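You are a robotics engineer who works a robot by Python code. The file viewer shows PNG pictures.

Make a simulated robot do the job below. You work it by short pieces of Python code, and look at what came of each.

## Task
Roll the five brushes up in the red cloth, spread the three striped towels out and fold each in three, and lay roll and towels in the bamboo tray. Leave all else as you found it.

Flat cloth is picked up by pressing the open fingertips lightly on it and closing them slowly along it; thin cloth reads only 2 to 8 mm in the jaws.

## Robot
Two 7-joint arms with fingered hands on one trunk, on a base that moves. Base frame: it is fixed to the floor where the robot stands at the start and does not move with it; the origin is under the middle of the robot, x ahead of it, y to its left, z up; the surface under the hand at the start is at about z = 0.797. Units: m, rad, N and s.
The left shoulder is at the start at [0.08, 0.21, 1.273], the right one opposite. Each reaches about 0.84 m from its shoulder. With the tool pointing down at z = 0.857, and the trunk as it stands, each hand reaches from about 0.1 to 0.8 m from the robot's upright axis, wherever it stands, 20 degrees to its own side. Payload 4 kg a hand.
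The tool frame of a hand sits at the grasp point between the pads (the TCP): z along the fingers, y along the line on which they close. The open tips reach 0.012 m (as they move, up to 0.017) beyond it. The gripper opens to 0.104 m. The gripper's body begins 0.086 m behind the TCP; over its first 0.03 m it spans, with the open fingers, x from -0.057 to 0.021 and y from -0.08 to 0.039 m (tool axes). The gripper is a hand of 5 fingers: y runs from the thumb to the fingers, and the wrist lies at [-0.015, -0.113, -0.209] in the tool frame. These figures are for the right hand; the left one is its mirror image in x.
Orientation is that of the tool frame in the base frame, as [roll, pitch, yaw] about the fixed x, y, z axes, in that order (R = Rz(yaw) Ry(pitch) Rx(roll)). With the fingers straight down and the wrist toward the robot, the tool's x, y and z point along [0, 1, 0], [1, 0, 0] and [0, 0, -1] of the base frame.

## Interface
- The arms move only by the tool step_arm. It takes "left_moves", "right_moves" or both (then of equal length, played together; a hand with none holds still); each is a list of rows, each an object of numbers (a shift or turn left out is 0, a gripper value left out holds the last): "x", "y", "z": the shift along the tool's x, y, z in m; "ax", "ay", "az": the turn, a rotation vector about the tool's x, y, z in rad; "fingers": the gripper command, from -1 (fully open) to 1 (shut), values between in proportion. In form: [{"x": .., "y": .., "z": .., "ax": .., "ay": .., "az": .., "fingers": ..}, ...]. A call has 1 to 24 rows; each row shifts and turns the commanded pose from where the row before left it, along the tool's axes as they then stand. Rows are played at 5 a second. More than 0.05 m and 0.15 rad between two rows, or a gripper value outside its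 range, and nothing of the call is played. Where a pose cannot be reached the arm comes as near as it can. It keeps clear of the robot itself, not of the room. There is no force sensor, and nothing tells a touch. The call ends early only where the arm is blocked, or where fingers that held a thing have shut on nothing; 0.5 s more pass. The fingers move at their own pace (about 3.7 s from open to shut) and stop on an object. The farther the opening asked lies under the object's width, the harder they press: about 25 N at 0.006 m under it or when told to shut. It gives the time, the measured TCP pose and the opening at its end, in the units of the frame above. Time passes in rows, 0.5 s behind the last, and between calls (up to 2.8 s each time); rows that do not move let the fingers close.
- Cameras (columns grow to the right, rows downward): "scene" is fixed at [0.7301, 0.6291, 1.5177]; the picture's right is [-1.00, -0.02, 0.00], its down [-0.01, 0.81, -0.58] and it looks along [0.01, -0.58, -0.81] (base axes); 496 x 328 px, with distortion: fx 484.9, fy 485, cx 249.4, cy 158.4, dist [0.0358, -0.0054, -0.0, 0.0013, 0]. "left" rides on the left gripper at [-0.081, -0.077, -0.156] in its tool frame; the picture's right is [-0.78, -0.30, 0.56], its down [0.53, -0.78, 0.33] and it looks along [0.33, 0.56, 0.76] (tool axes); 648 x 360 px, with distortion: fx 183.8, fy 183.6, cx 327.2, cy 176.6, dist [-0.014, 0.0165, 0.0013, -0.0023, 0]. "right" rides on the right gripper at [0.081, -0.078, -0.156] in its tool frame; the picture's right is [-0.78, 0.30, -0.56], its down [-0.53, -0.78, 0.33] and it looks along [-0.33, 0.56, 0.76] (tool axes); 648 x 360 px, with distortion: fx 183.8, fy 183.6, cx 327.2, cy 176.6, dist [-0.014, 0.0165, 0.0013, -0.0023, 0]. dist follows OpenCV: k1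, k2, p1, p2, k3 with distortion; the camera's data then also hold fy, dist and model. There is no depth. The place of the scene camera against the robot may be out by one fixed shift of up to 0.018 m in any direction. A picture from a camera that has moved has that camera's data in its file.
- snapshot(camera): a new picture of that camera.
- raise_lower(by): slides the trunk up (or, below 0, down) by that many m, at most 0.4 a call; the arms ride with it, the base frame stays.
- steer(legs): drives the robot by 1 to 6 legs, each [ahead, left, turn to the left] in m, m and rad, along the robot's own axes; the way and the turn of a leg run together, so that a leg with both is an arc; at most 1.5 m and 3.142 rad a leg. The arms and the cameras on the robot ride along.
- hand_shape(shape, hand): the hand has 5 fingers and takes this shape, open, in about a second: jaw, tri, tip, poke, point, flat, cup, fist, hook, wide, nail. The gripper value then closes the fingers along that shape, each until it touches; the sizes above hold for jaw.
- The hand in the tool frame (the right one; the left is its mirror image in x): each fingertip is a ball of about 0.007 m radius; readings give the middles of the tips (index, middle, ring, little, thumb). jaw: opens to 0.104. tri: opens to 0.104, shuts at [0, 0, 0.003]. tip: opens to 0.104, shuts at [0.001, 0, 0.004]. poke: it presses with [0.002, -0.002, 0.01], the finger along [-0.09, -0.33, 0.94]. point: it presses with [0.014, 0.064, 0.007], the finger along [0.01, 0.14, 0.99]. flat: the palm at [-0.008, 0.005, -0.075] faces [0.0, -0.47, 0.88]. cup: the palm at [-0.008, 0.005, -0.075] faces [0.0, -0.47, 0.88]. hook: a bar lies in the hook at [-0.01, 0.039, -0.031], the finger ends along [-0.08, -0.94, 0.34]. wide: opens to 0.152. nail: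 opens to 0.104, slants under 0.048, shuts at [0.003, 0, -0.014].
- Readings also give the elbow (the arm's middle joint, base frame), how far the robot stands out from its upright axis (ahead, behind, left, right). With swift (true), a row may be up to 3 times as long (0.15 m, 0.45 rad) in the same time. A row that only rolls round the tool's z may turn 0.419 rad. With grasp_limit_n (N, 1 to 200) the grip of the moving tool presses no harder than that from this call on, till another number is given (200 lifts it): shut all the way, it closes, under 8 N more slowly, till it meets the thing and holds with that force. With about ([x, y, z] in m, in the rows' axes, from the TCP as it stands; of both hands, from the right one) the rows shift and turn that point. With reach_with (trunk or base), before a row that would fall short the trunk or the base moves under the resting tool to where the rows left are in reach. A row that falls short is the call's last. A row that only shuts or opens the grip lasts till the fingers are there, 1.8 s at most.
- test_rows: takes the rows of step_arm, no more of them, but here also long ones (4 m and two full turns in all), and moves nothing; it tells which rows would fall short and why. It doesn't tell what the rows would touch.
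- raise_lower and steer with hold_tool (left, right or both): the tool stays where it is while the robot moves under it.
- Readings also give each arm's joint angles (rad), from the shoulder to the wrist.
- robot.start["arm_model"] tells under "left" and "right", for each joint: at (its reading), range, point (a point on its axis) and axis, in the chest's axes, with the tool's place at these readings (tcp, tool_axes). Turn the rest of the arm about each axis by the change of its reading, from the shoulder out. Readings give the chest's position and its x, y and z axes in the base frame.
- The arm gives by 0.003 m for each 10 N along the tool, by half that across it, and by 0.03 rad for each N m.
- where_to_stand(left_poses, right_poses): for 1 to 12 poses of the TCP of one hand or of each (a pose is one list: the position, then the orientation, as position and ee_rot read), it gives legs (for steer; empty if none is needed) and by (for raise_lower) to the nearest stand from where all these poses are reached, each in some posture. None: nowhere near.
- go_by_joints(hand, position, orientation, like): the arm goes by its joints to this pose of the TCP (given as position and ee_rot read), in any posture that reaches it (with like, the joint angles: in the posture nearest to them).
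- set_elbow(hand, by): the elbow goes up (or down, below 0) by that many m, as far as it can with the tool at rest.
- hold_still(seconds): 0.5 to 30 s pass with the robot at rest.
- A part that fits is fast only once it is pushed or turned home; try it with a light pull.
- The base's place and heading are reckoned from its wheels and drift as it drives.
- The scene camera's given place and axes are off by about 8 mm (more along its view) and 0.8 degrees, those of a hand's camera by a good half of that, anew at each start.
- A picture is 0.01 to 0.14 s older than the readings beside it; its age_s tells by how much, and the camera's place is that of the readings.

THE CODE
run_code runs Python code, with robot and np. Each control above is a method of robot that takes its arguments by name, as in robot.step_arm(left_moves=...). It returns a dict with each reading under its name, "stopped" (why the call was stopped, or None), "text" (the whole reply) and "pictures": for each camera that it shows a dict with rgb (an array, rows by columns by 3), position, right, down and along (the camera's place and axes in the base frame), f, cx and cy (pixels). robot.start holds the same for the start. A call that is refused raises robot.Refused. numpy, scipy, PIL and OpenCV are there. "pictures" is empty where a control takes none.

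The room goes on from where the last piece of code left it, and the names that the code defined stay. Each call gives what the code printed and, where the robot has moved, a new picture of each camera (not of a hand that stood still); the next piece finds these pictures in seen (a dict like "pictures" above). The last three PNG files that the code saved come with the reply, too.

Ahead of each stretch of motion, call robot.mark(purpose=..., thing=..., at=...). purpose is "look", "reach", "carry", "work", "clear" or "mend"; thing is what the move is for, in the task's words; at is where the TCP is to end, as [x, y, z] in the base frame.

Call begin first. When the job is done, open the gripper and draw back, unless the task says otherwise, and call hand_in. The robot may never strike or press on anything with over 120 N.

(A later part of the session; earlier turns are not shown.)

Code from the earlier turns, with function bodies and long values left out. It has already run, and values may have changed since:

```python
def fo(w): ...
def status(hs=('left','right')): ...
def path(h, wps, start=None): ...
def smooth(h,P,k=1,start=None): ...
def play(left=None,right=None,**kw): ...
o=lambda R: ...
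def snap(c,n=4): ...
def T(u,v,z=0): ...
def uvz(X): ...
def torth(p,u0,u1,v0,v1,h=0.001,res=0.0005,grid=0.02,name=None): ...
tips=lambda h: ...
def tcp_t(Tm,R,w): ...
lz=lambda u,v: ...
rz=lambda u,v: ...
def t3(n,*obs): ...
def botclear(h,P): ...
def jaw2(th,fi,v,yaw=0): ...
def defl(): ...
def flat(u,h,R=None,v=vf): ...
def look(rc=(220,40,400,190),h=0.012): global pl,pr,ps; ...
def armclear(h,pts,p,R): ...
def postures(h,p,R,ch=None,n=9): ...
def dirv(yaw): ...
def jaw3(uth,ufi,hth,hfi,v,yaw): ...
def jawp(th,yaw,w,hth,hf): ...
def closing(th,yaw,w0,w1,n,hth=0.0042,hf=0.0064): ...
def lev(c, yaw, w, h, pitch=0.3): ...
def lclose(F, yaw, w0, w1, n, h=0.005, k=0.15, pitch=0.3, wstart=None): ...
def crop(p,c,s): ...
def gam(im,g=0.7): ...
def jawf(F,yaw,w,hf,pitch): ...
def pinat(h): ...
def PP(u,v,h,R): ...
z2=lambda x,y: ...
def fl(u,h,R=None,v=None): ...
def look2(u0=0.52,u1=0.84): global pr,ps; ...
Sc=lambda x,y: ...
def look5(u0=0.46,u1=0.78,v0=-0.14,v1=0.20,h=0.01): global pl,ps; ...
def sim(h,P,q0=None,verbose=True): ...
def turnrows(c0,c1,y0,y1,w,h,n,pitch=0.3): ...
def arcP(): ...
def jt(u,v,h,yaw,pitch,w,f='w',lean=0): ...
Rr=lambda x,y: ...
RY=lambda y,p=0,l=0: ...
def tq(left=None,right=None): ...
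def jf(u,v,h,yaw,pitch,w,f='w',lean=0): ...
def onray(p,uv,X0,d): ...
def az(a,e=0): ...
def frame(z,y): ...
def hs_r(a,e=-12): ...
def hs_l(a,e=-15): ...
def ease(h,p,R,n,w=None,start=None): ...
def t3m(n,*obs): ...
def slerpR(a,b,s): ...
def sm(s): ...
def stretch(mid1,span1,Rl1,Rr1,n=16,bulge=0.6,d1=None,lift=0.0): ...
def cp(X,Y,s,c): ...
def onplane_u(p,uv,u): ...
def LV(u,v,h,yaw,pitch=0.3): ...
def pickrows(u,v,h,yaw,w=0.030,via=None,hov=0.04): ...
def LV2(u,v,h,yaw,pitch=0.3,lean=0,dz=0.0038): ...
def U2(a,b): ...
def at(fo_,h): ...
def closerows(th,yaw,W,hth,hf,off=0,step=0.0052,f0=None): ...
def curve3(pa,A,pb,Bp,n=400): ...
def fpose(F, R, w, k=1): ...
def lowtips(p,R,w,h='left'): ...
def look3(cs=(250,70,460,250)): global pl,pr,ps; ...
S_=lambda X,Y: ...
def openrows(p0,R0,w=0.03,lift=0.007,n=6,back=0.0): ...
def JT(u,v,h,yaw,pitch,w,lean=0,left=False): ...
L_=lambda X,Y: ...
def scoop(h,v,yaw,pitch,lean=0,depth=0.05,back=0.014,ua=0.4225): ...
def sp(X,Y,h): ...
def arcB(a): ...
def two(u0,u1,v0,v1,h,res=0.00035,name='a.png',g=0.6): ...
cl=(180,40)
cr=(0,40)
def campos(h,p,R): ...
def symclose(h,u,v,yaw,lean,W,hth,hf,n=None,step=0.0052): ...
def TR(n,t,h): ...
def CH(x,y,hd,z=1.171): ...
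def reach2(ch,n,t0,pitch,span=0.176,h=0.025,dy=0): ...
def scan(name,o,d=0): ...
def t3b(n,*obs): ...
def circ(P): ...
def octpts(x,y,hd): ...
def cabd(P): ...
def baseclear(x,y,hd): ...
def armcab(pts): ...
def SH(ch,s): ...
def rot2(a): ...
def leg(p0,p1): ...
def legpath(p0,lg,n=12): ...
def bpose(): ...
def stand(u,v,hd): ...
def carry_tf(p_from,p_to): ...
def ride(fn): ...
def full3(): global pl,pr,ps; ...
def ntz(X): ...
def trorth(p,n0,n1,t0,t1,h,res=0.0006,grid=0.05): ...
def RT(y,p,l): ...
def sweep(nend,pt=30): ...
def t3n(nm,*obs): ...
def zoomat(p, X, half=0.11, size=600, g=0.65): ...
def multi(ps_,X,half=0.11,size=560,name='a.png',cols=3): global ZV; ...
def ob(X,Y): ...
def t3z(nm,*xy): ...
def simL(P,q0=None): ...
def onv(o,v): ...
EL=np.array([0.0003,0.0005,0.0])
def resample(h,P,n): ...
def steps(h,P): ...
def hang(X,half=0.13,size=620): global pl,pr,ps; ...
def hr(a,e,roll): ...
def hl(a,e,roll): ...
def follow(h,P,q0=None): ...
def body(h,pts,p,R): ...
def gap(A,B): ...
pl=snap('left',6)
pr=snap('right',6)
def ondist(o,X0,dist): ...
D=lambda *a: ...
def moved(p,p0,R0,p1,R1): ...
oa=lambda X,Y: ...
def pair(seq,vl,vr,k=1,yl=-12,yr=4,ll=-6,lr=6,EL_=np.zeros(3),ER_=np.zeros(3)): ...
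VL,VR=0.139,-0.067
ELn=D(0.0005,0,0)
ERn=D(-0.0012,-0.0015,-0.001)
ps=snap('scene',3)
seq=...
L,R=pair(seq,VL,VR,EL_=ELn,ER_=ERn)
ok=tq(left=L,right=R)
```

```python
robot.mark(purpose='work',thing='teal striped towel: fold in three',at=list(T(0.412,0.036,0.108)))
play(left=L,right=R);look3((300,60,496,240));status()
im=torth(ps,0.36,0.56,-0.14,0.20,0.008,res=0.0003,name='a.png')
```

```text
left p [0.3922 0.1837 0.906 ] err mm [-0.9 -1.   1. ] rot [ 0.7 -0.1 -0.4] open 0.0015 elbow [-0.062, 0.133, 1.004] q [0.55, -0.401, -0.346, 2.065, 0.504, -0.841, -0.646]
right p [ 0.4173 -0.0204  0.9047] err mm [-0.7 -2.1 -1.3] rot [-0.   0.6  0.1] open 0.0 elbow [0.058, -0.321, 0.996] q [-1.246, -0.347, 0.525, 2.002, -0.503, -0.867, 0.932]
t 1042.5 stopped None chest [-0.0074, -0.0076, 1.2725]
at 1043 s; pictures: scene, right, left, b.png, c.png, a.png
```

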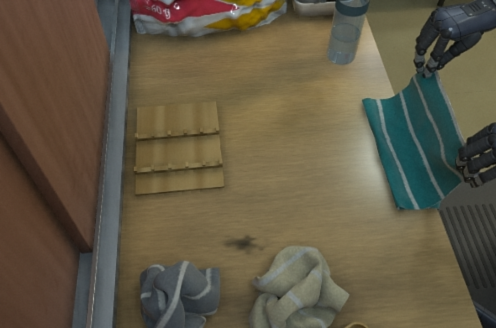

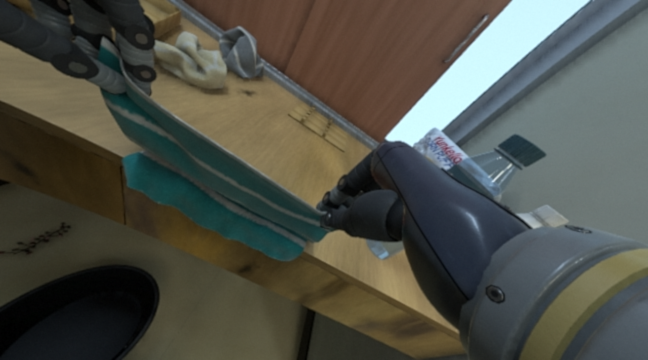

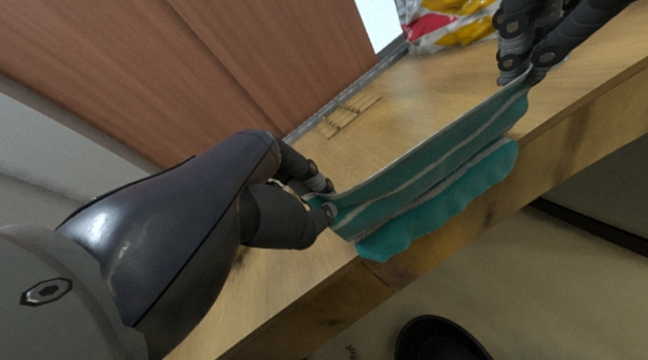

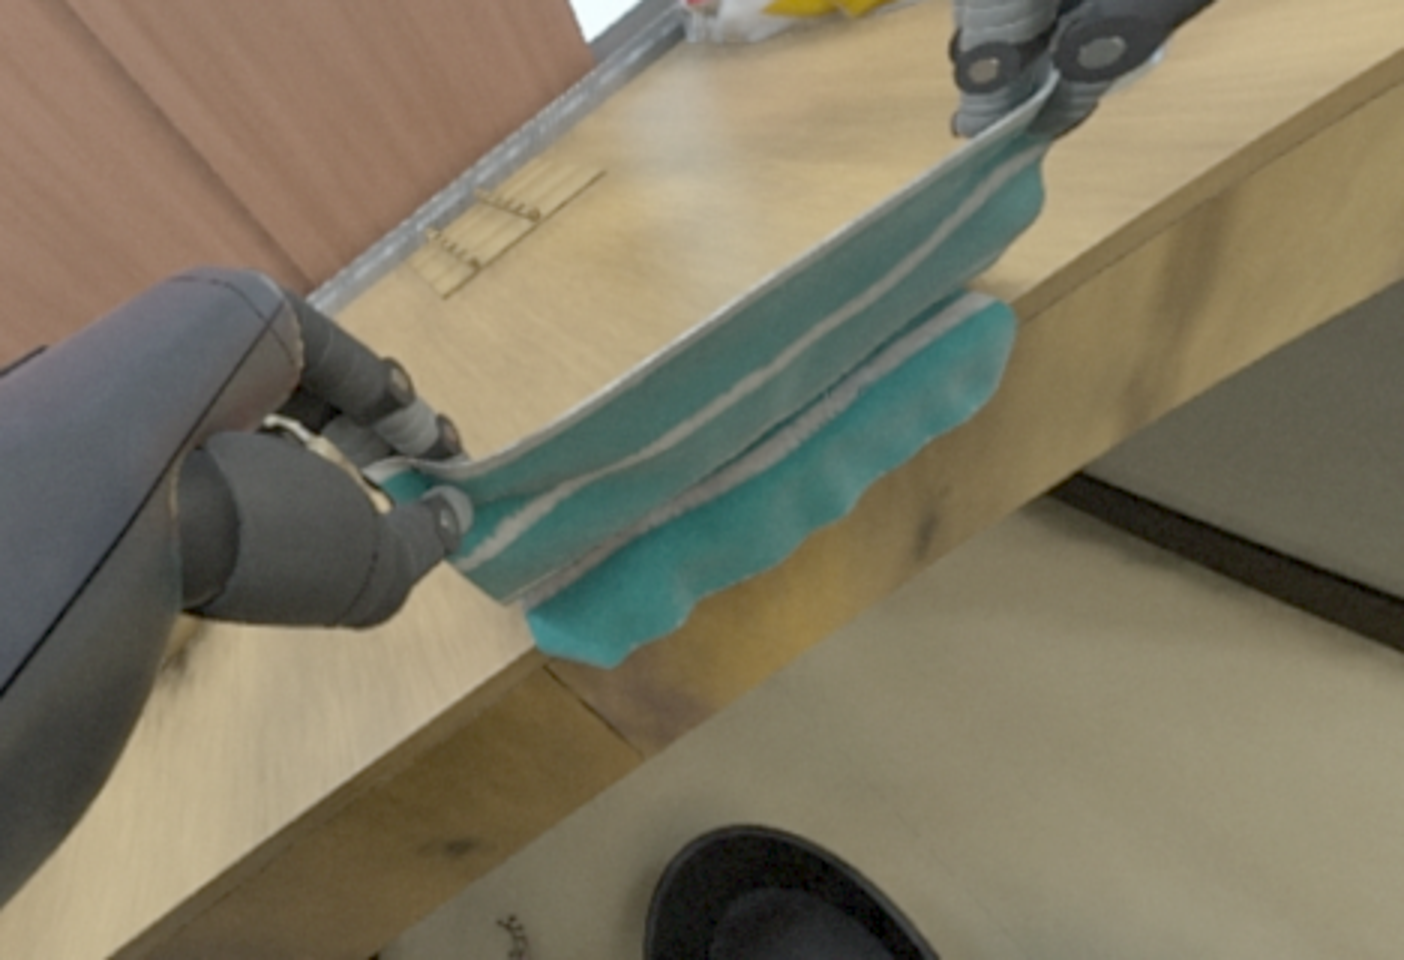

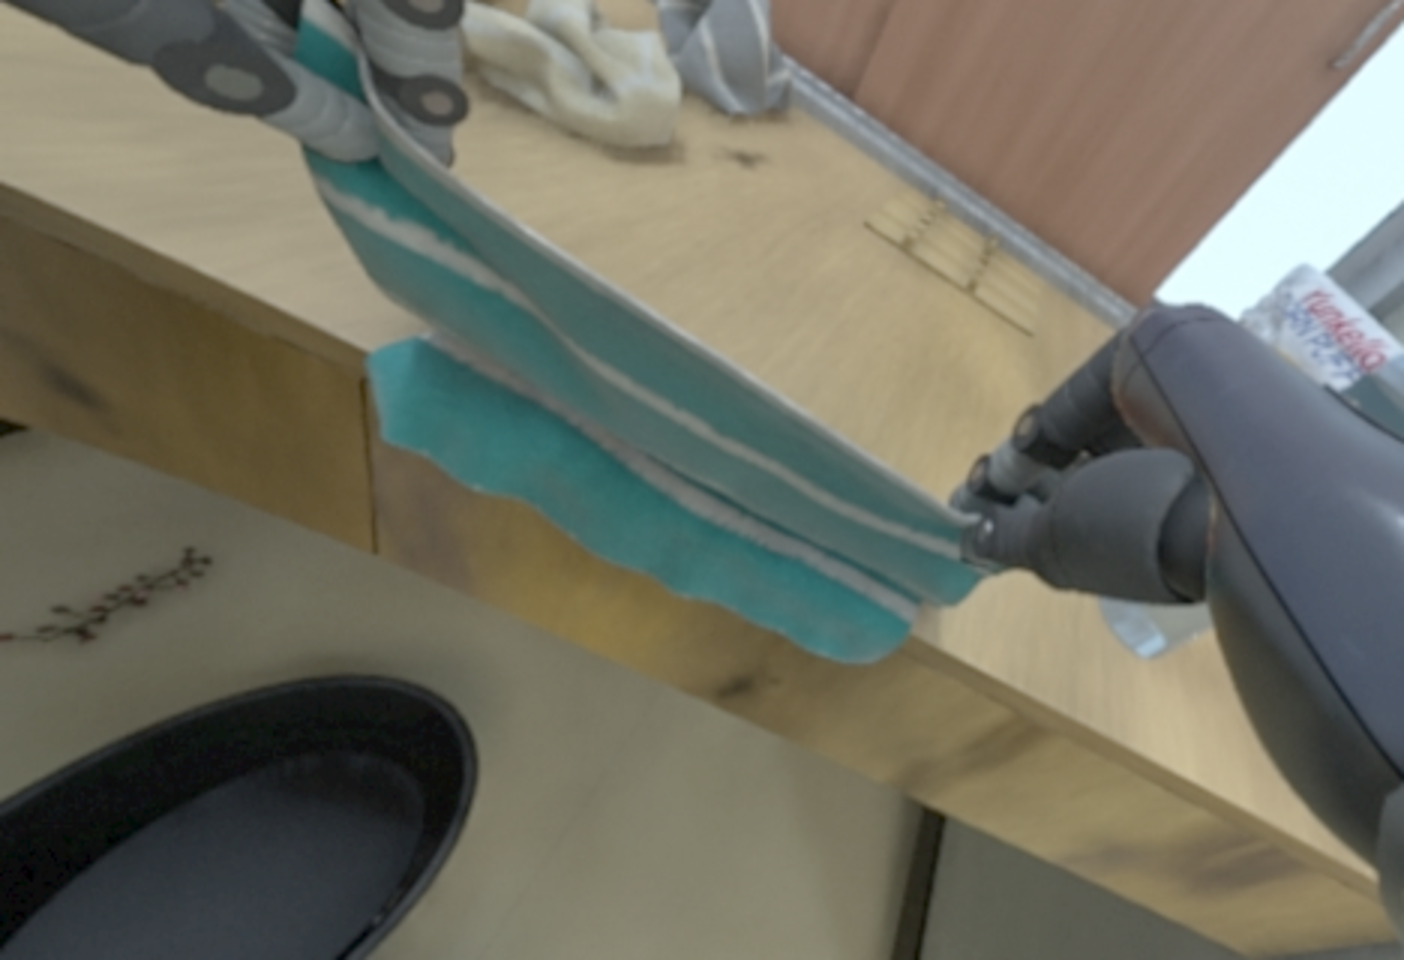

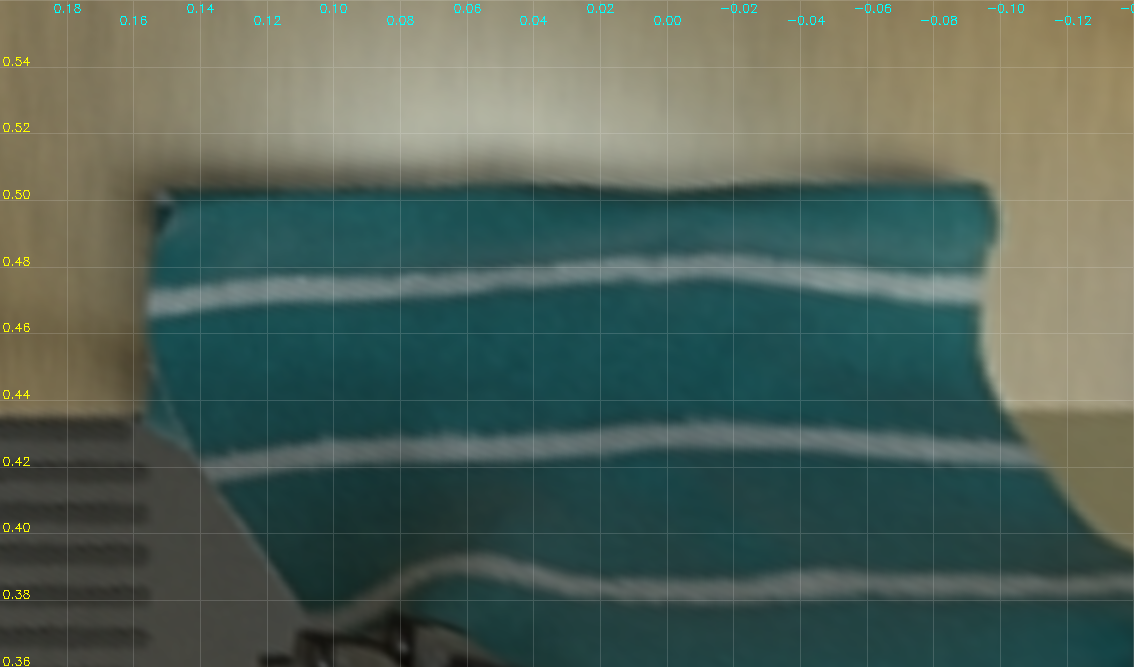

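```python
f=lambda nm,a,b:t3m(nm,(pl,cp(*a,3,cl)),(pr,cp(*b,3,cr)))
f('left corner',(610,668),(385,442));f('left knee',(540,650),(368,357));f('stripe5 L',(528,606),(425,337));f('stripe5 R',(985,298),(913,615));f('right corner',(995,392),(870,663))
f('hem wave',(690,620),(470,487));f('hem wave2',(845,512),(690,597))
print(curve3(ps,[(370,100),(380,98),(399,92)],pl,[cp(*x,3,cl) for x in [(1045,150),(1045,200),(990,265),(965,290)]]))
t3m('stripe2 L',(pl,cp(508,602,3,cl)),(pr,cp(380,285,3,cr)));
multi([ps],T(0.47,0.155,0.02),half=0.05,size=700,cols=1,name='a.png')
```

```text
left corner [ 0.414  0.135 -0.026] [0.2 0.2]
left knee [ 0.427  0.155 -0.003] [1.2 1.2]
stripe5 L [0.443 0.149 0.004] [0.3 0.3]
stripe5 R [ 0.439 -0.089  0.001] [1.2 1.2]
right corner [ 0.441 -0.093 -0.062] [3.7 3.7]
hem wave [ 0.405  0.095 -0.012] [0.8 0.8]
hem wave2 [ 0.423  0.006 -0.048] [1. 1.]
[[ 0.472 -0.126 -0.031  0.   ]
 [ 0.458 -0.113 -0.012  0.   ]
 [ 0.434 -0.094  0.024  0.   ]]
stripe2 L [0.427 0.149 0.038] [1.7 1.7]
at 1043 s; pictures: a.png
```

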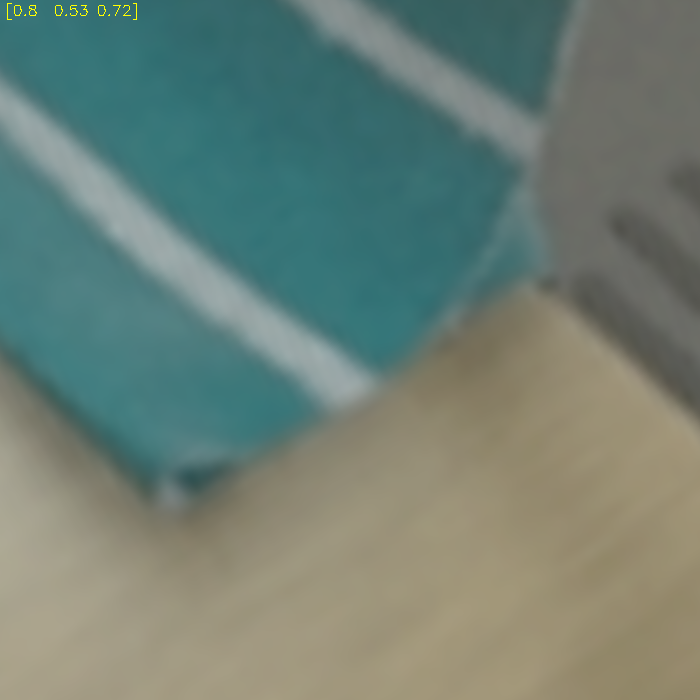

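```python
import inspect
status()
```

```text
left p [0.3922 0.1837 0.906 ] err mm [-0.9 -1.   1. ] rot [ 0.7 -0.1 -0.4] open 0.0015 elbow [-0.062, 0.133, 1.004] q [0.55, -0.401, -0.346, 2.065, 0.504, -0.841, -0.646]
right p [ 0.4173 -0.0204  0.9047] err mm [-0.7 -2.1 -1.3] rot [-0.   0.6  0.1] open 0.0 elbow [0.058, -0.321, 0.996] q [-1.246, -0.347, 0.525, 2.002, -0.503, -0.867, 0.932]
t 1042.5 stopped None chest [-0.0074, -0.0076, 1.2725]
at 1043 s; pictures: none, as the robot has not moved
```

```python
full3()
```

```text
at 1043 s; pictures: a.png, b.png, c.png
```

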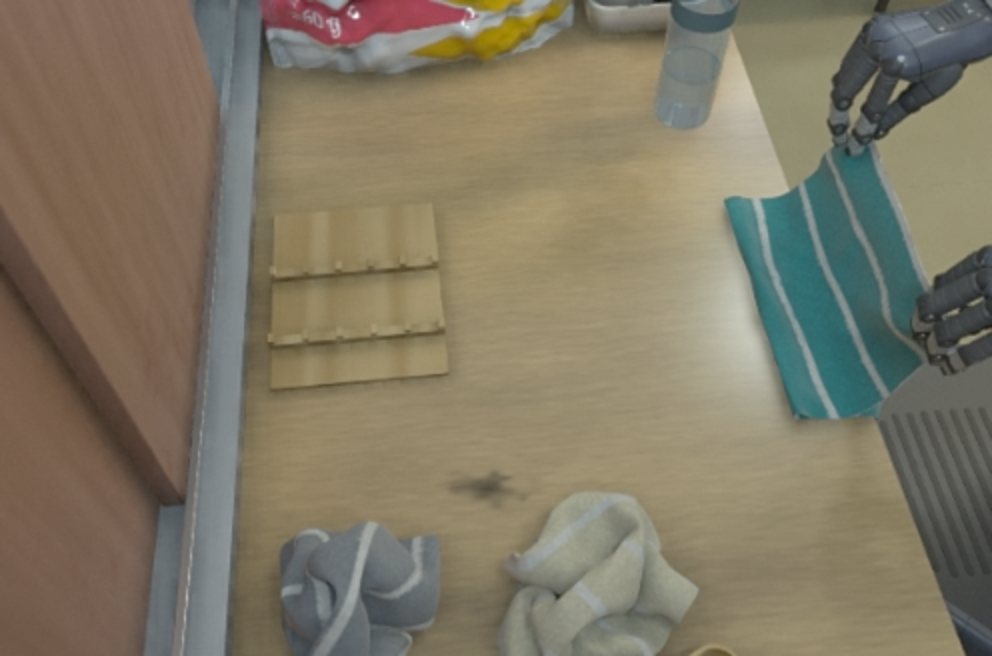

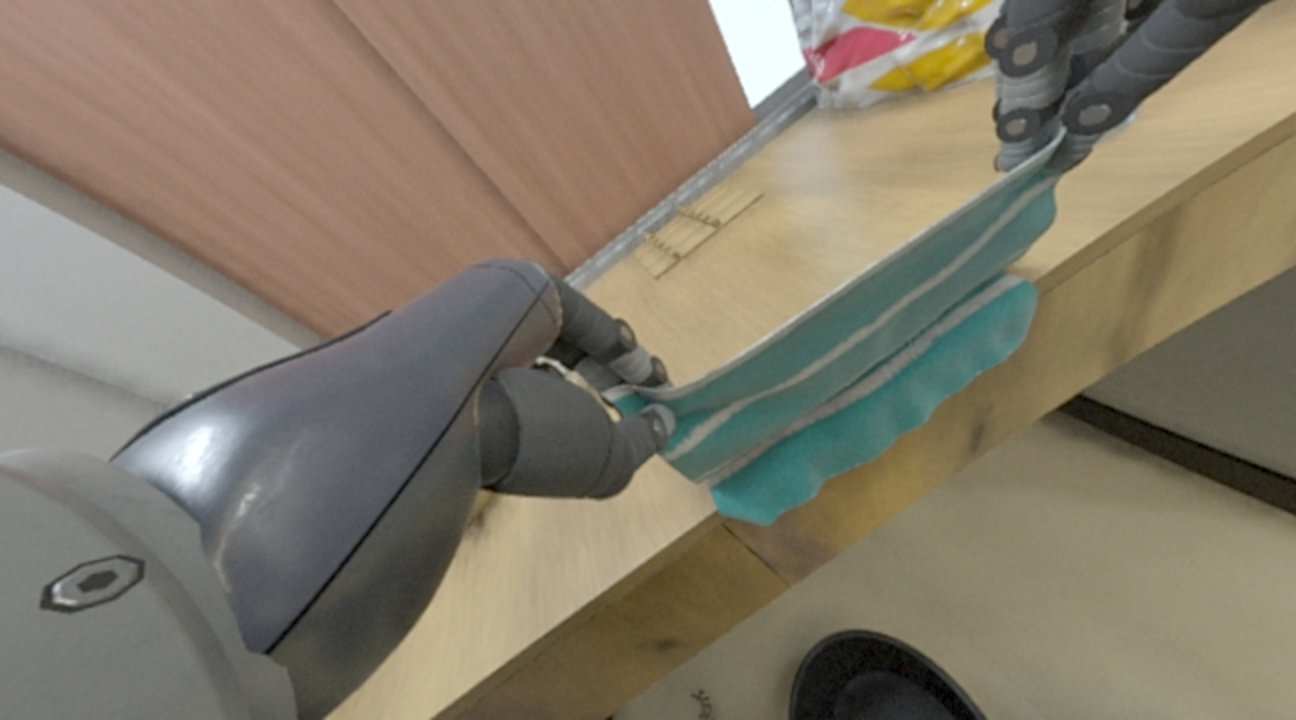

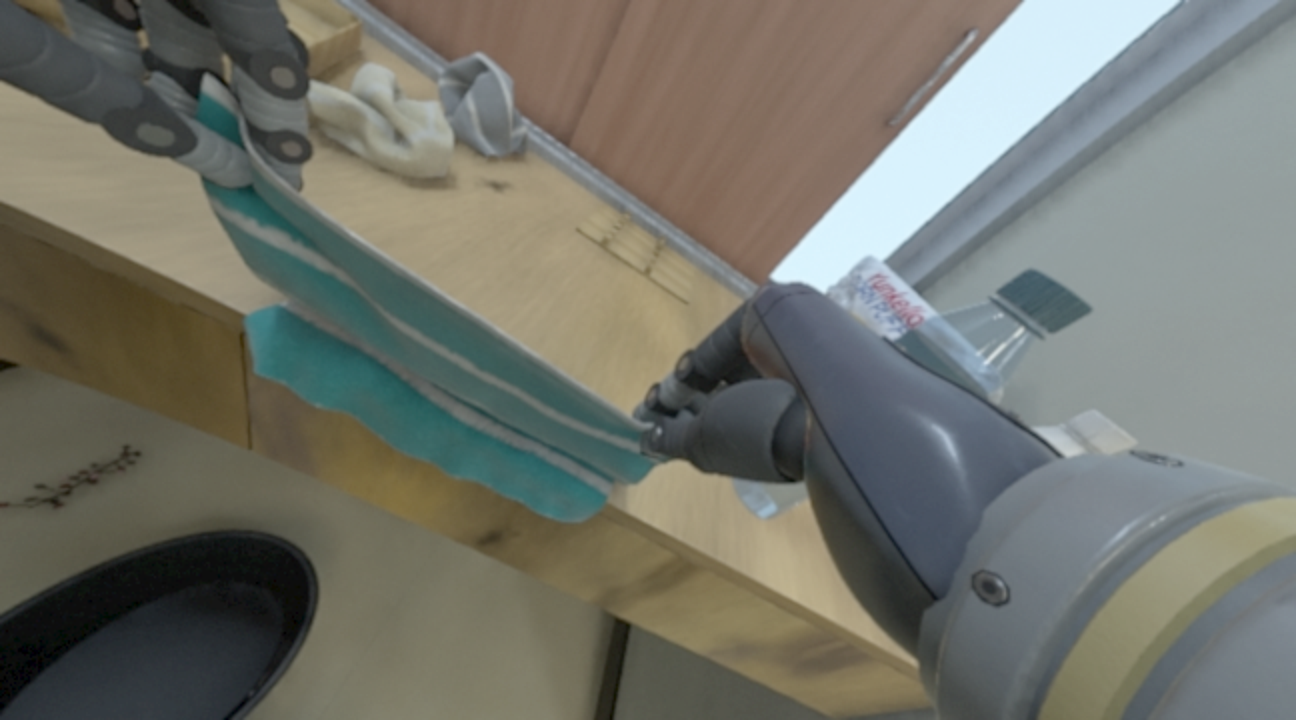

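```python
seq=[(0.394,0.098,21,2),(0.392,0.086,18,1),(0.408,0.074,12,2),(0.436,0.058,3,2),(0.464,0.040,-7,2),(0.481,0.027,-15,2)]
L,R=pair(seq,VL,VR,EL_=ELn,ER_=ERn)
print(tq(L,R),steps('left',L),steps('right',R))
print(simL(L));print(sim('right',R))
multi([ps,pl,pr],T(0.44,0.035,0.0),half=0.17,size=640,cols=3)
```

```text
(True, 'every row is in reach') (0.017, 0.087) (0.017, 0.087)
L err 0.0000 cab 0.204 margin 0.51 elbow [0.15 0.24 0.19] [ 0.38  0.34 -0.55  1.44  0.28 -1.35  0.01]
[ 0.3811  0.3416 -0.5514  1.4419  0.277  -1.3508  0.0145]
err 0.0000 bottle 0.081 margin 0.57 elbow_h 0.18 q [-0.86  0.44  0.79  1.38 -0.23 -1.32  0.04]
[-0.8562  0.444   0.7854  1.3837 -0.2272 -1.3164  0.0446]
at 1043 s; pictures: scene, a.png
```

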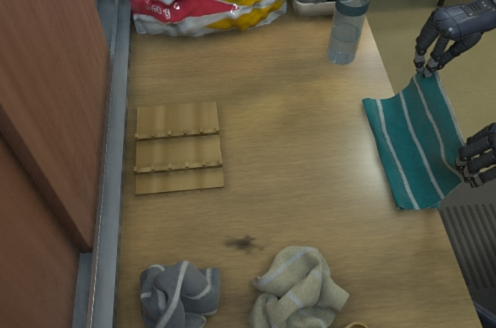

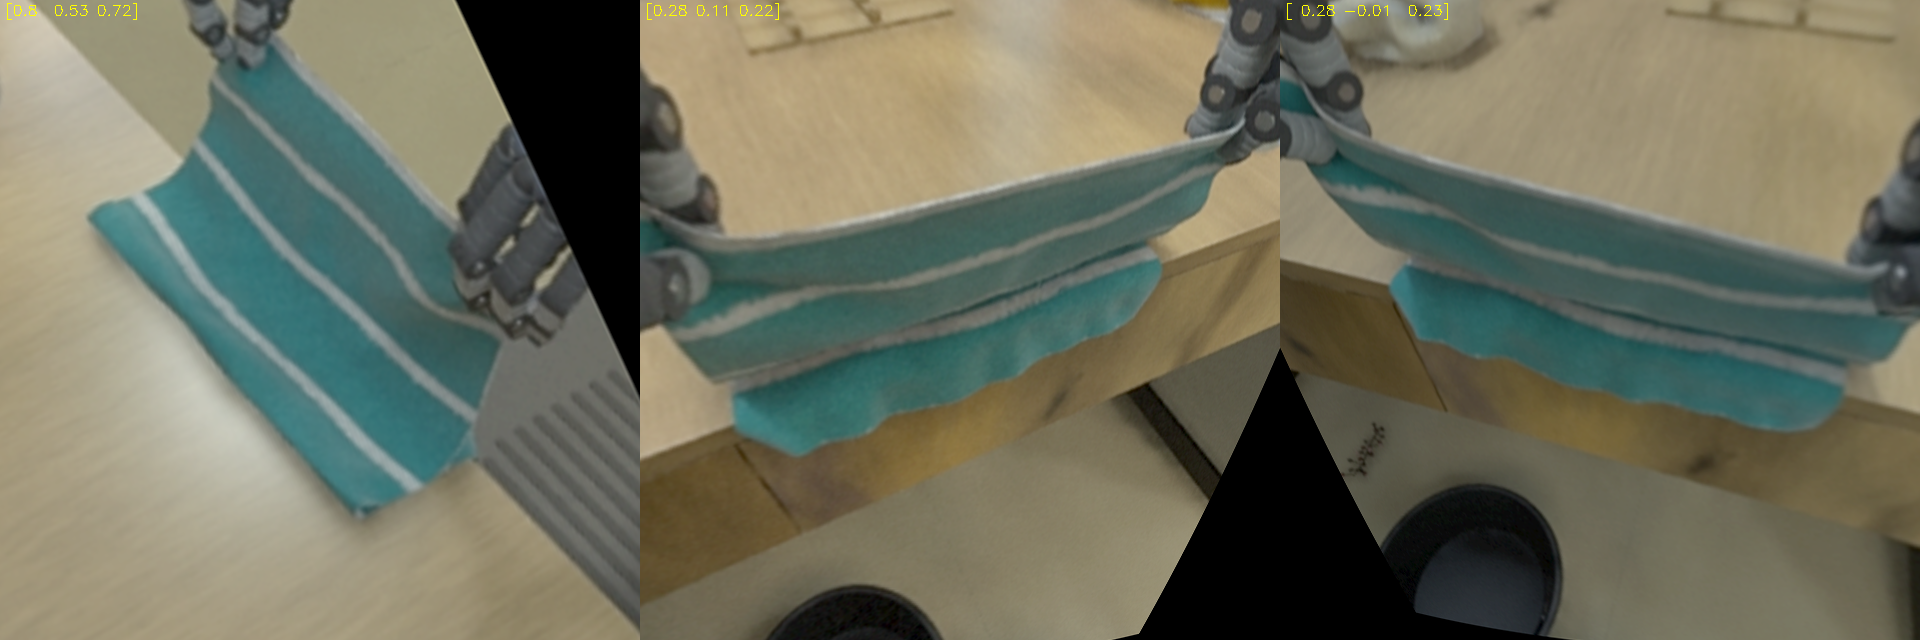

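```python
robot.mark(purpose='work',thing='teal striped towel',at=L[-1][0].tolist())
play(left=L,right=R);status();look3()
```

```text
left p [0.461  0.1925 0.8245] err mm [-0.7 -0.   0.5] rot [ 0.4 -0.2 -0.1] open 0.0015 elbow [0.116, 0.255, 0.983] q [0.363, 0.33, -0.525, 1.463, 0.265, -1.368, 0.016]
right p [ 0.4862 -0.0111  0.8241] err mm [-0.3 -0.6 -0.9] rot [-0.2  0.4  0. ] open 0.0 elbow [0.141, -0.097, 0.997] q [-0.925, 0.454, 0.89, 1.408, -0.244, -1.311, 0.007]
t 1045.2 stopped None chest [-0.0051, -0.0063, 1.2723]
at 1045 s; pictures: scene, right, left, a.png, b.png, c.png
```

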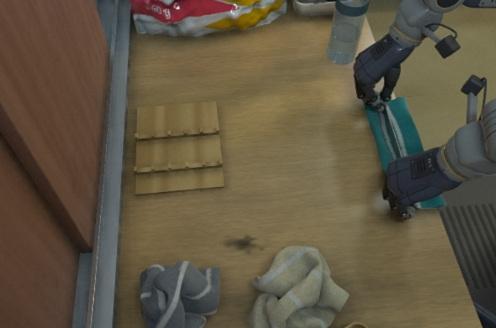

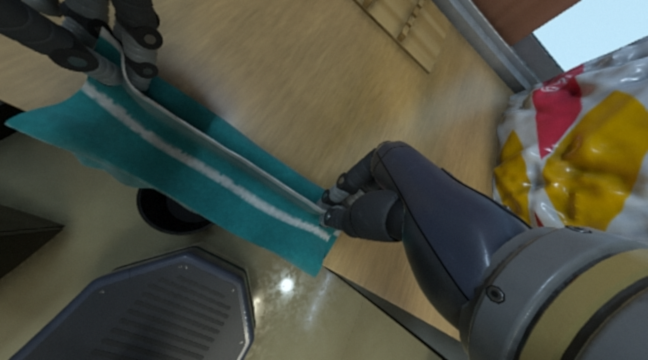

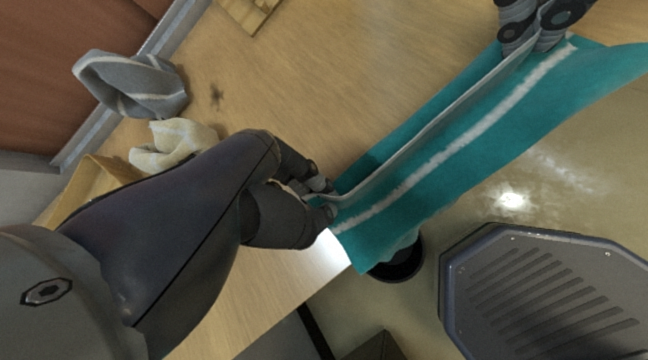

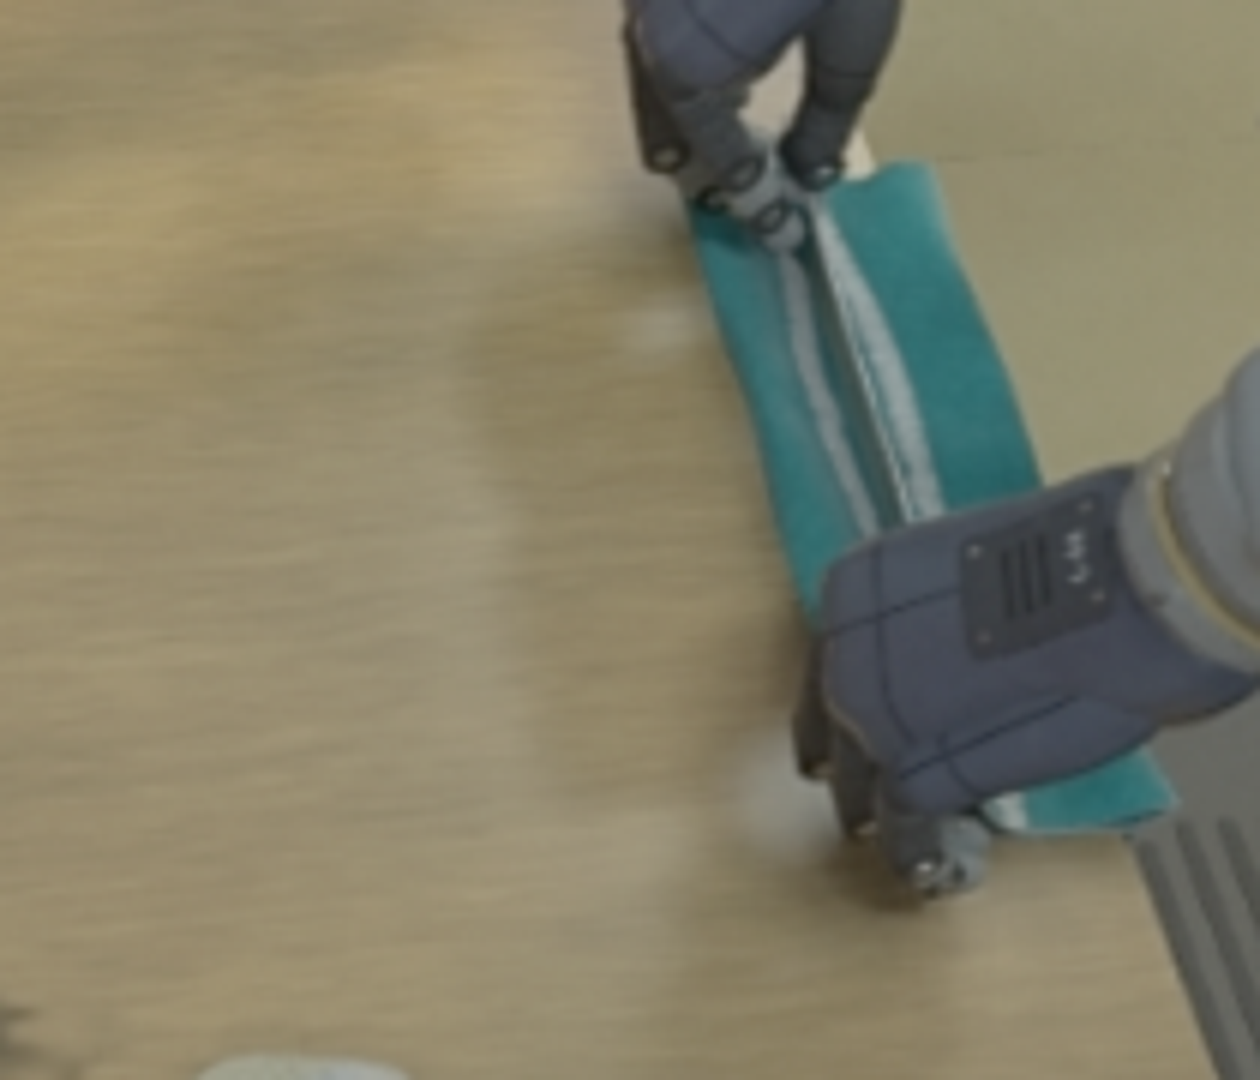

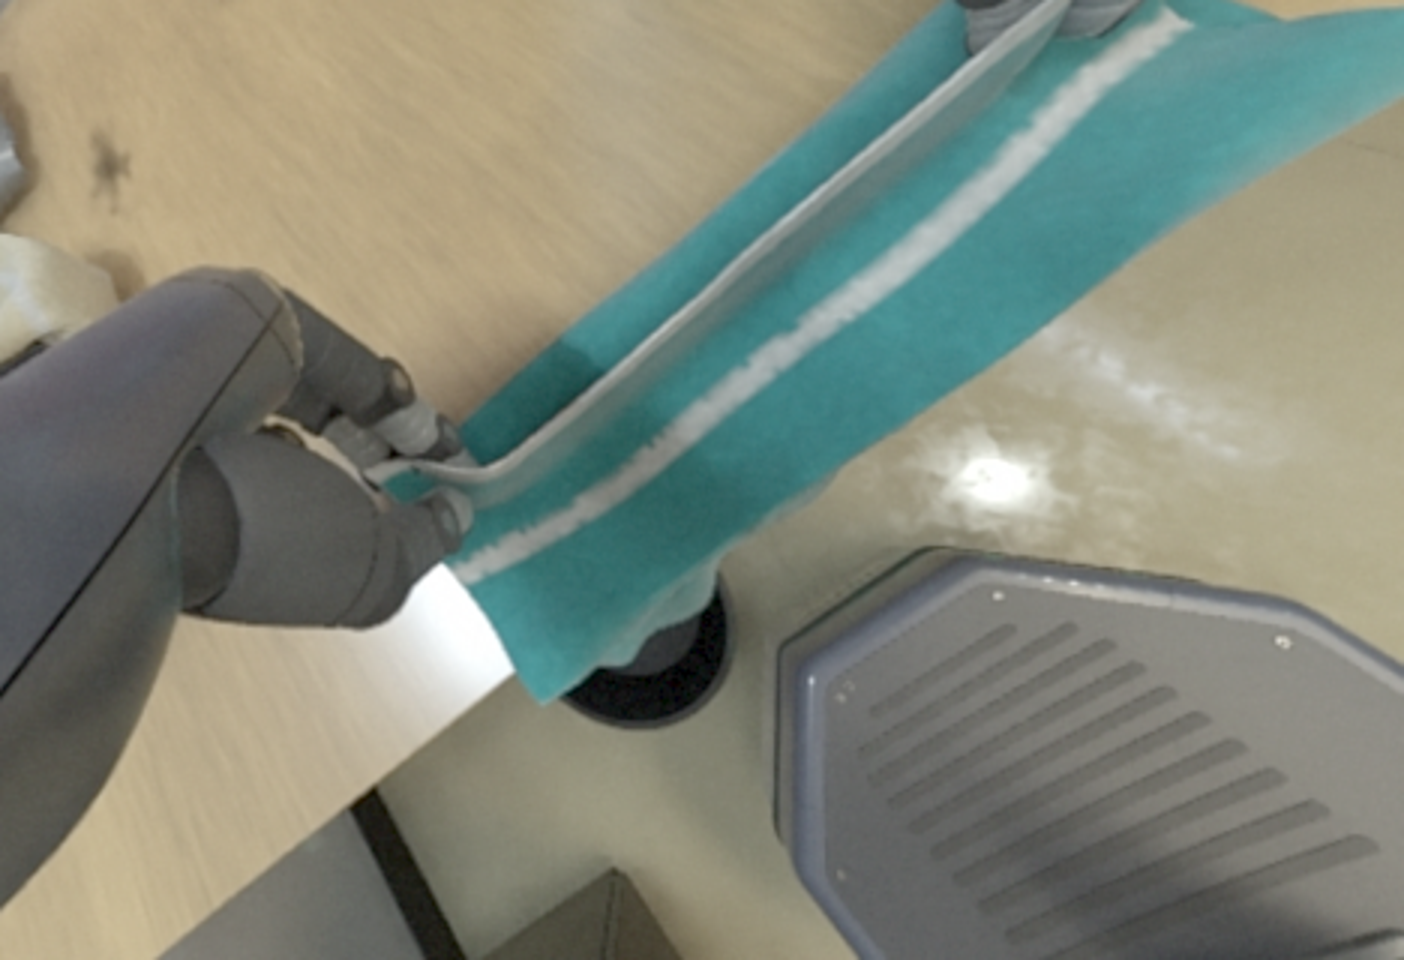

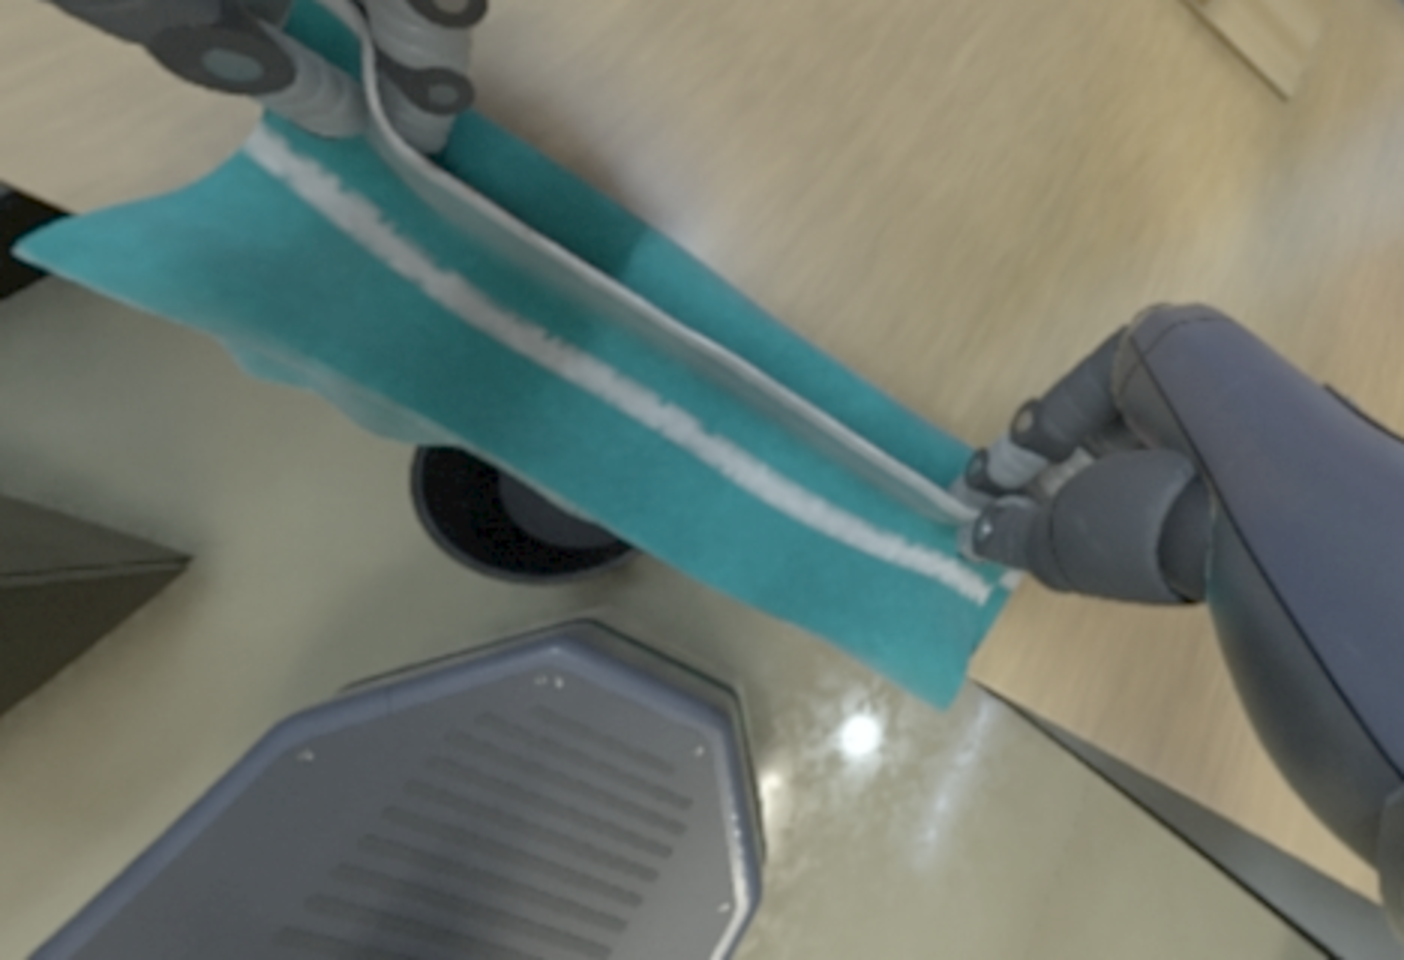

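```python
multi([ps,pl,pr],T(0.46,0.035,0.01),half=0.15,size=640,cols=3)
two(0.38,0.54,-0.13,0.19,0.008,res=0.0003,name='b.png')
```

```text
at 1045 s; pictures: a.png, b.png
```

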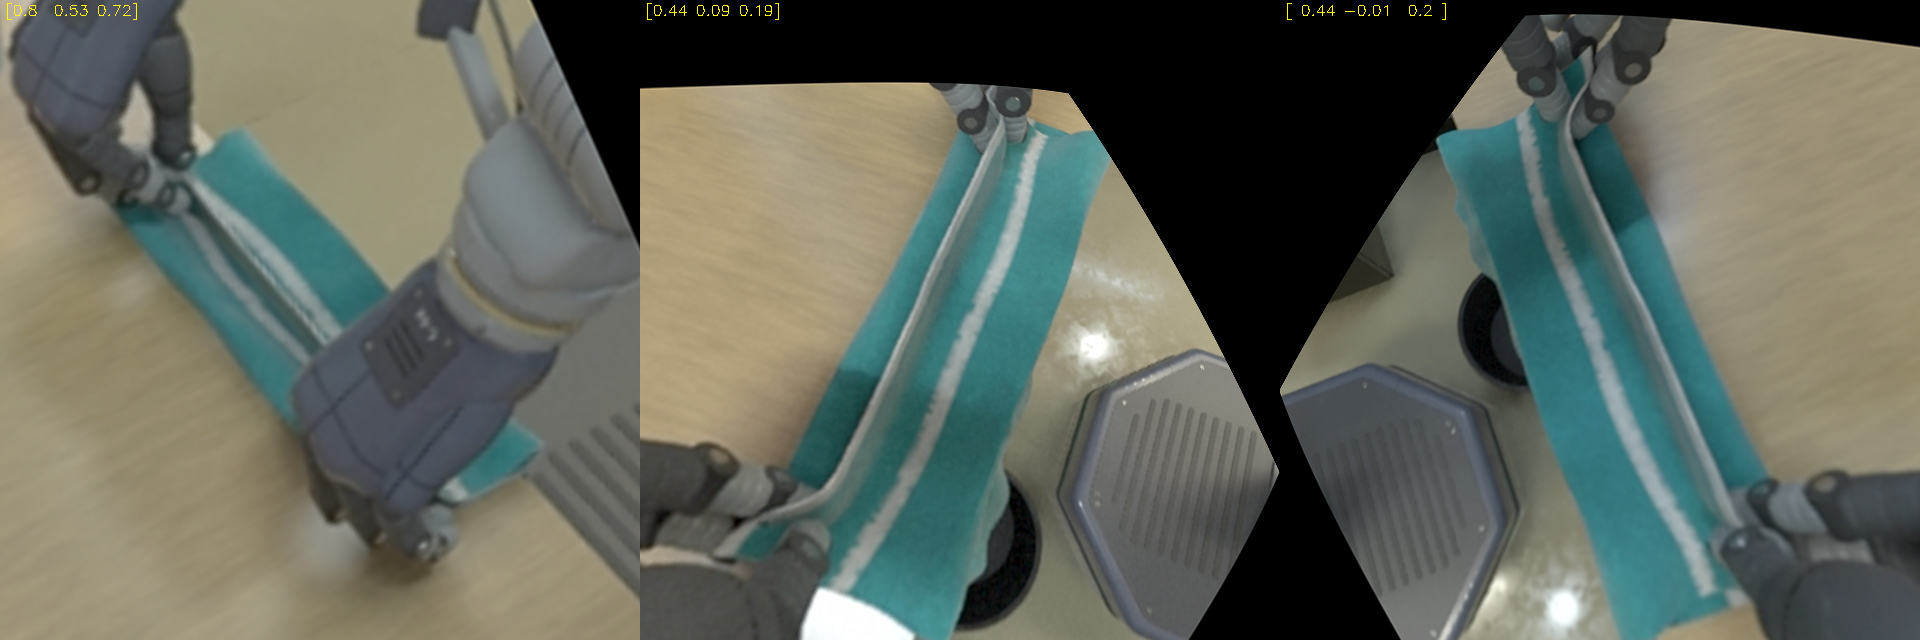

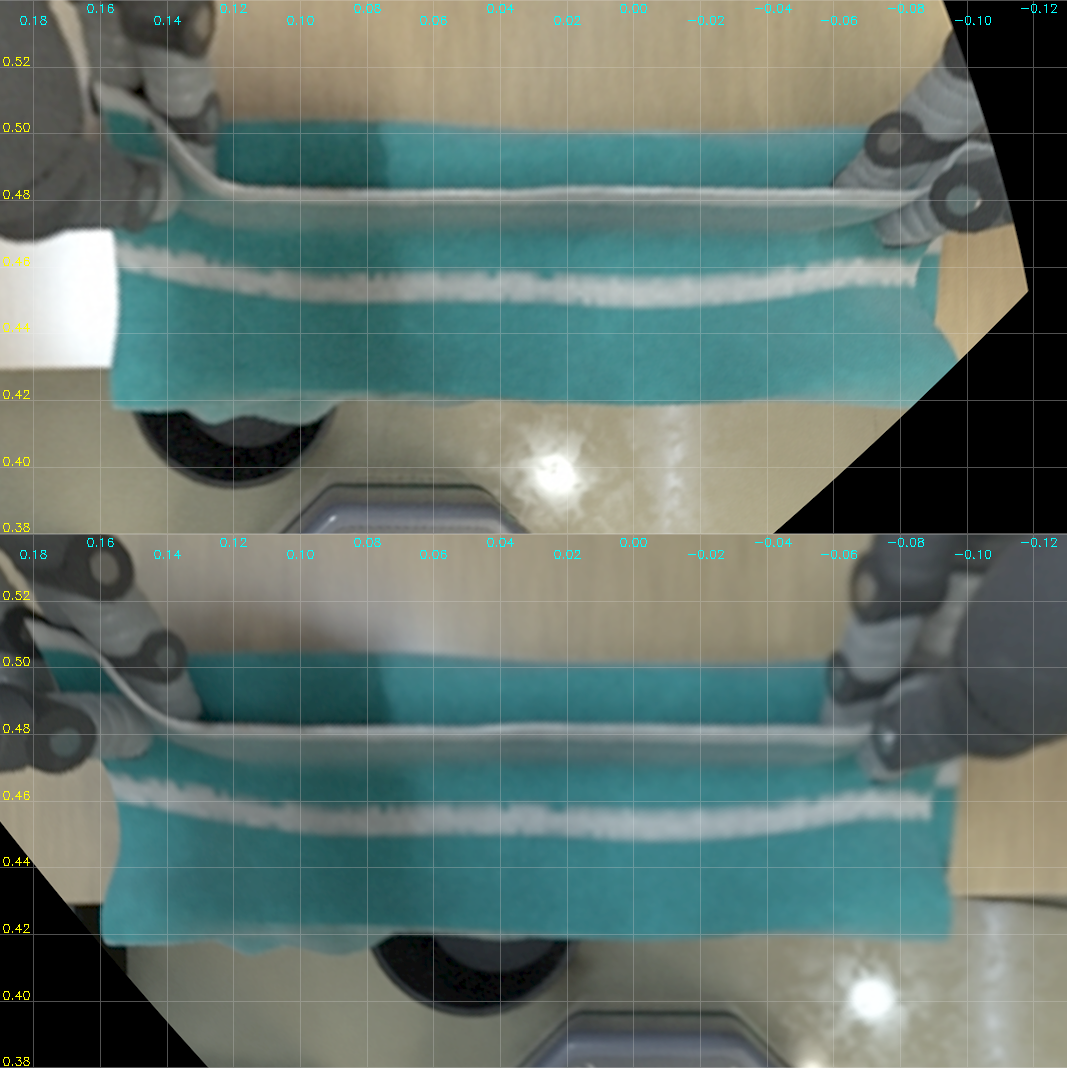

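```python
def JJ(h,u,v,hh,yaw,pitch,w,lean):
    R_=RY(yaw,pitch,lean);return (tcp_t(T(u,v,hh),R_,w)-(ELn if h=='left' else ERn),R_)
def thumb(h): 
    return uvz(tips(h)[4]+(ELn if h=='left' else ERn))
print(thumb('left'),thumb('right'),ELn,ERn,EL)
def release(h,v0,v1,yaw,lean,yaw2,lean2,u0=0.474):
    P=[]
    for du,hh,pt,w in [(0.002,0.024,-14,0.005),(0.004,0.022,-12,0.0125),(0.006,0.021,-9,0.017),(0.008,0.021,-6,0.022),(0.011,0.021,-3,0.0275),(0.015,0.021,0,0.033),(0.018,0.023,3,0.038)]:
        P.append((*JJ(h,u0+du,v0,hh,yaw,pt,w,lean),fo(max(w,0.0125))))
    Q=path(h,[(*JJ(h,u0+0.012,v0,0.045,yaw,10,0.045,lean),0.05,2),(*JJ(h,0.44,v1,0.055,yaw2,26,0.055,lean2),0.057,3),(*JJ(h,0.395,v1,0.03,yaw2,42,0.057,lean2),0.057,3)],start=P[-1])
    return P+smooth(h,Q,1,start=P[-1])
L=release('left',thumb('left')[1],0.133,-12,-6,-6,-6);R=release('right',thumb('right')[1],-0.071,4,6,6,4)
print(tq(L,R),steps('left',L),steps('right',R));simL(L);sim('right',R)
```

```text
[0.4803 0.139  0.0273] [ 0.4744 -0.0701  0.0238] [0.0005 0.0001 0.    ] [-0.001  -0.0016 -0.001 ] [0.0003 0.0005 0.    ]
(True, 'every row is in reach') (0.018, 0.099) (0.018, 0.094)
L err 0.0001 cab 0.163 margin 0.64 elbow [-0.07  0.28  0.22] [-0.51 -0.51  0.19  1.7   0.7   0.21 -0.49]
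err 0.0000 bottle 0.078 margin 0.66 elbow_h 0.18 q [-1.2  -0.41  0.32  1.65 -1.51 -0.69  1.88]
at 1045 s; pictures: scene
```

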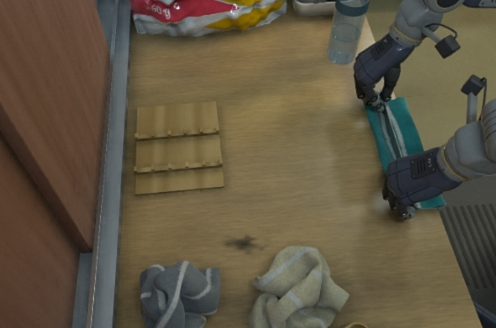

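```python
L=release('left',thumb('left')[1],0.133,-12,-6,-6,-6,u0=0.478);R=release('right',thumb('right')[1],-0.071,4,6,6,4,u0=0.475)
robot.mark(purpose='clear',thing='teal striped towel',at=L[-1][0].tolist())
play(left=L[:9],right=R[:9]);status();look3()
```

```text
left p [0.4947 0.1899 0.849 ] err mm [-1.6 -0.5  0.4] rot [ 0.6 -0.1 -0.2] open 0.0477 elbow [0.057, 0.226, 0.972] q [0.436, 0.112, -0.487, 1.614, 0.291, -0.927, -0.182]
right p [ 0.5172 -0.0096  0.8484] err mm [-1.1 -1.4 -1.2] rot [ 0.1  0.3 -0.1] open 0.0492 elbow [0.096, -0.161, 0.975] q [-1.079, 0.19, 0.867, 1.576, -0.148, -0.871, 0.152]
t 1048.3 stopped None chest [-0.0063, -0.0067, 1.2723]
at 1048 s; pictures: scene, right, left, a.png, b.png, c.png
```

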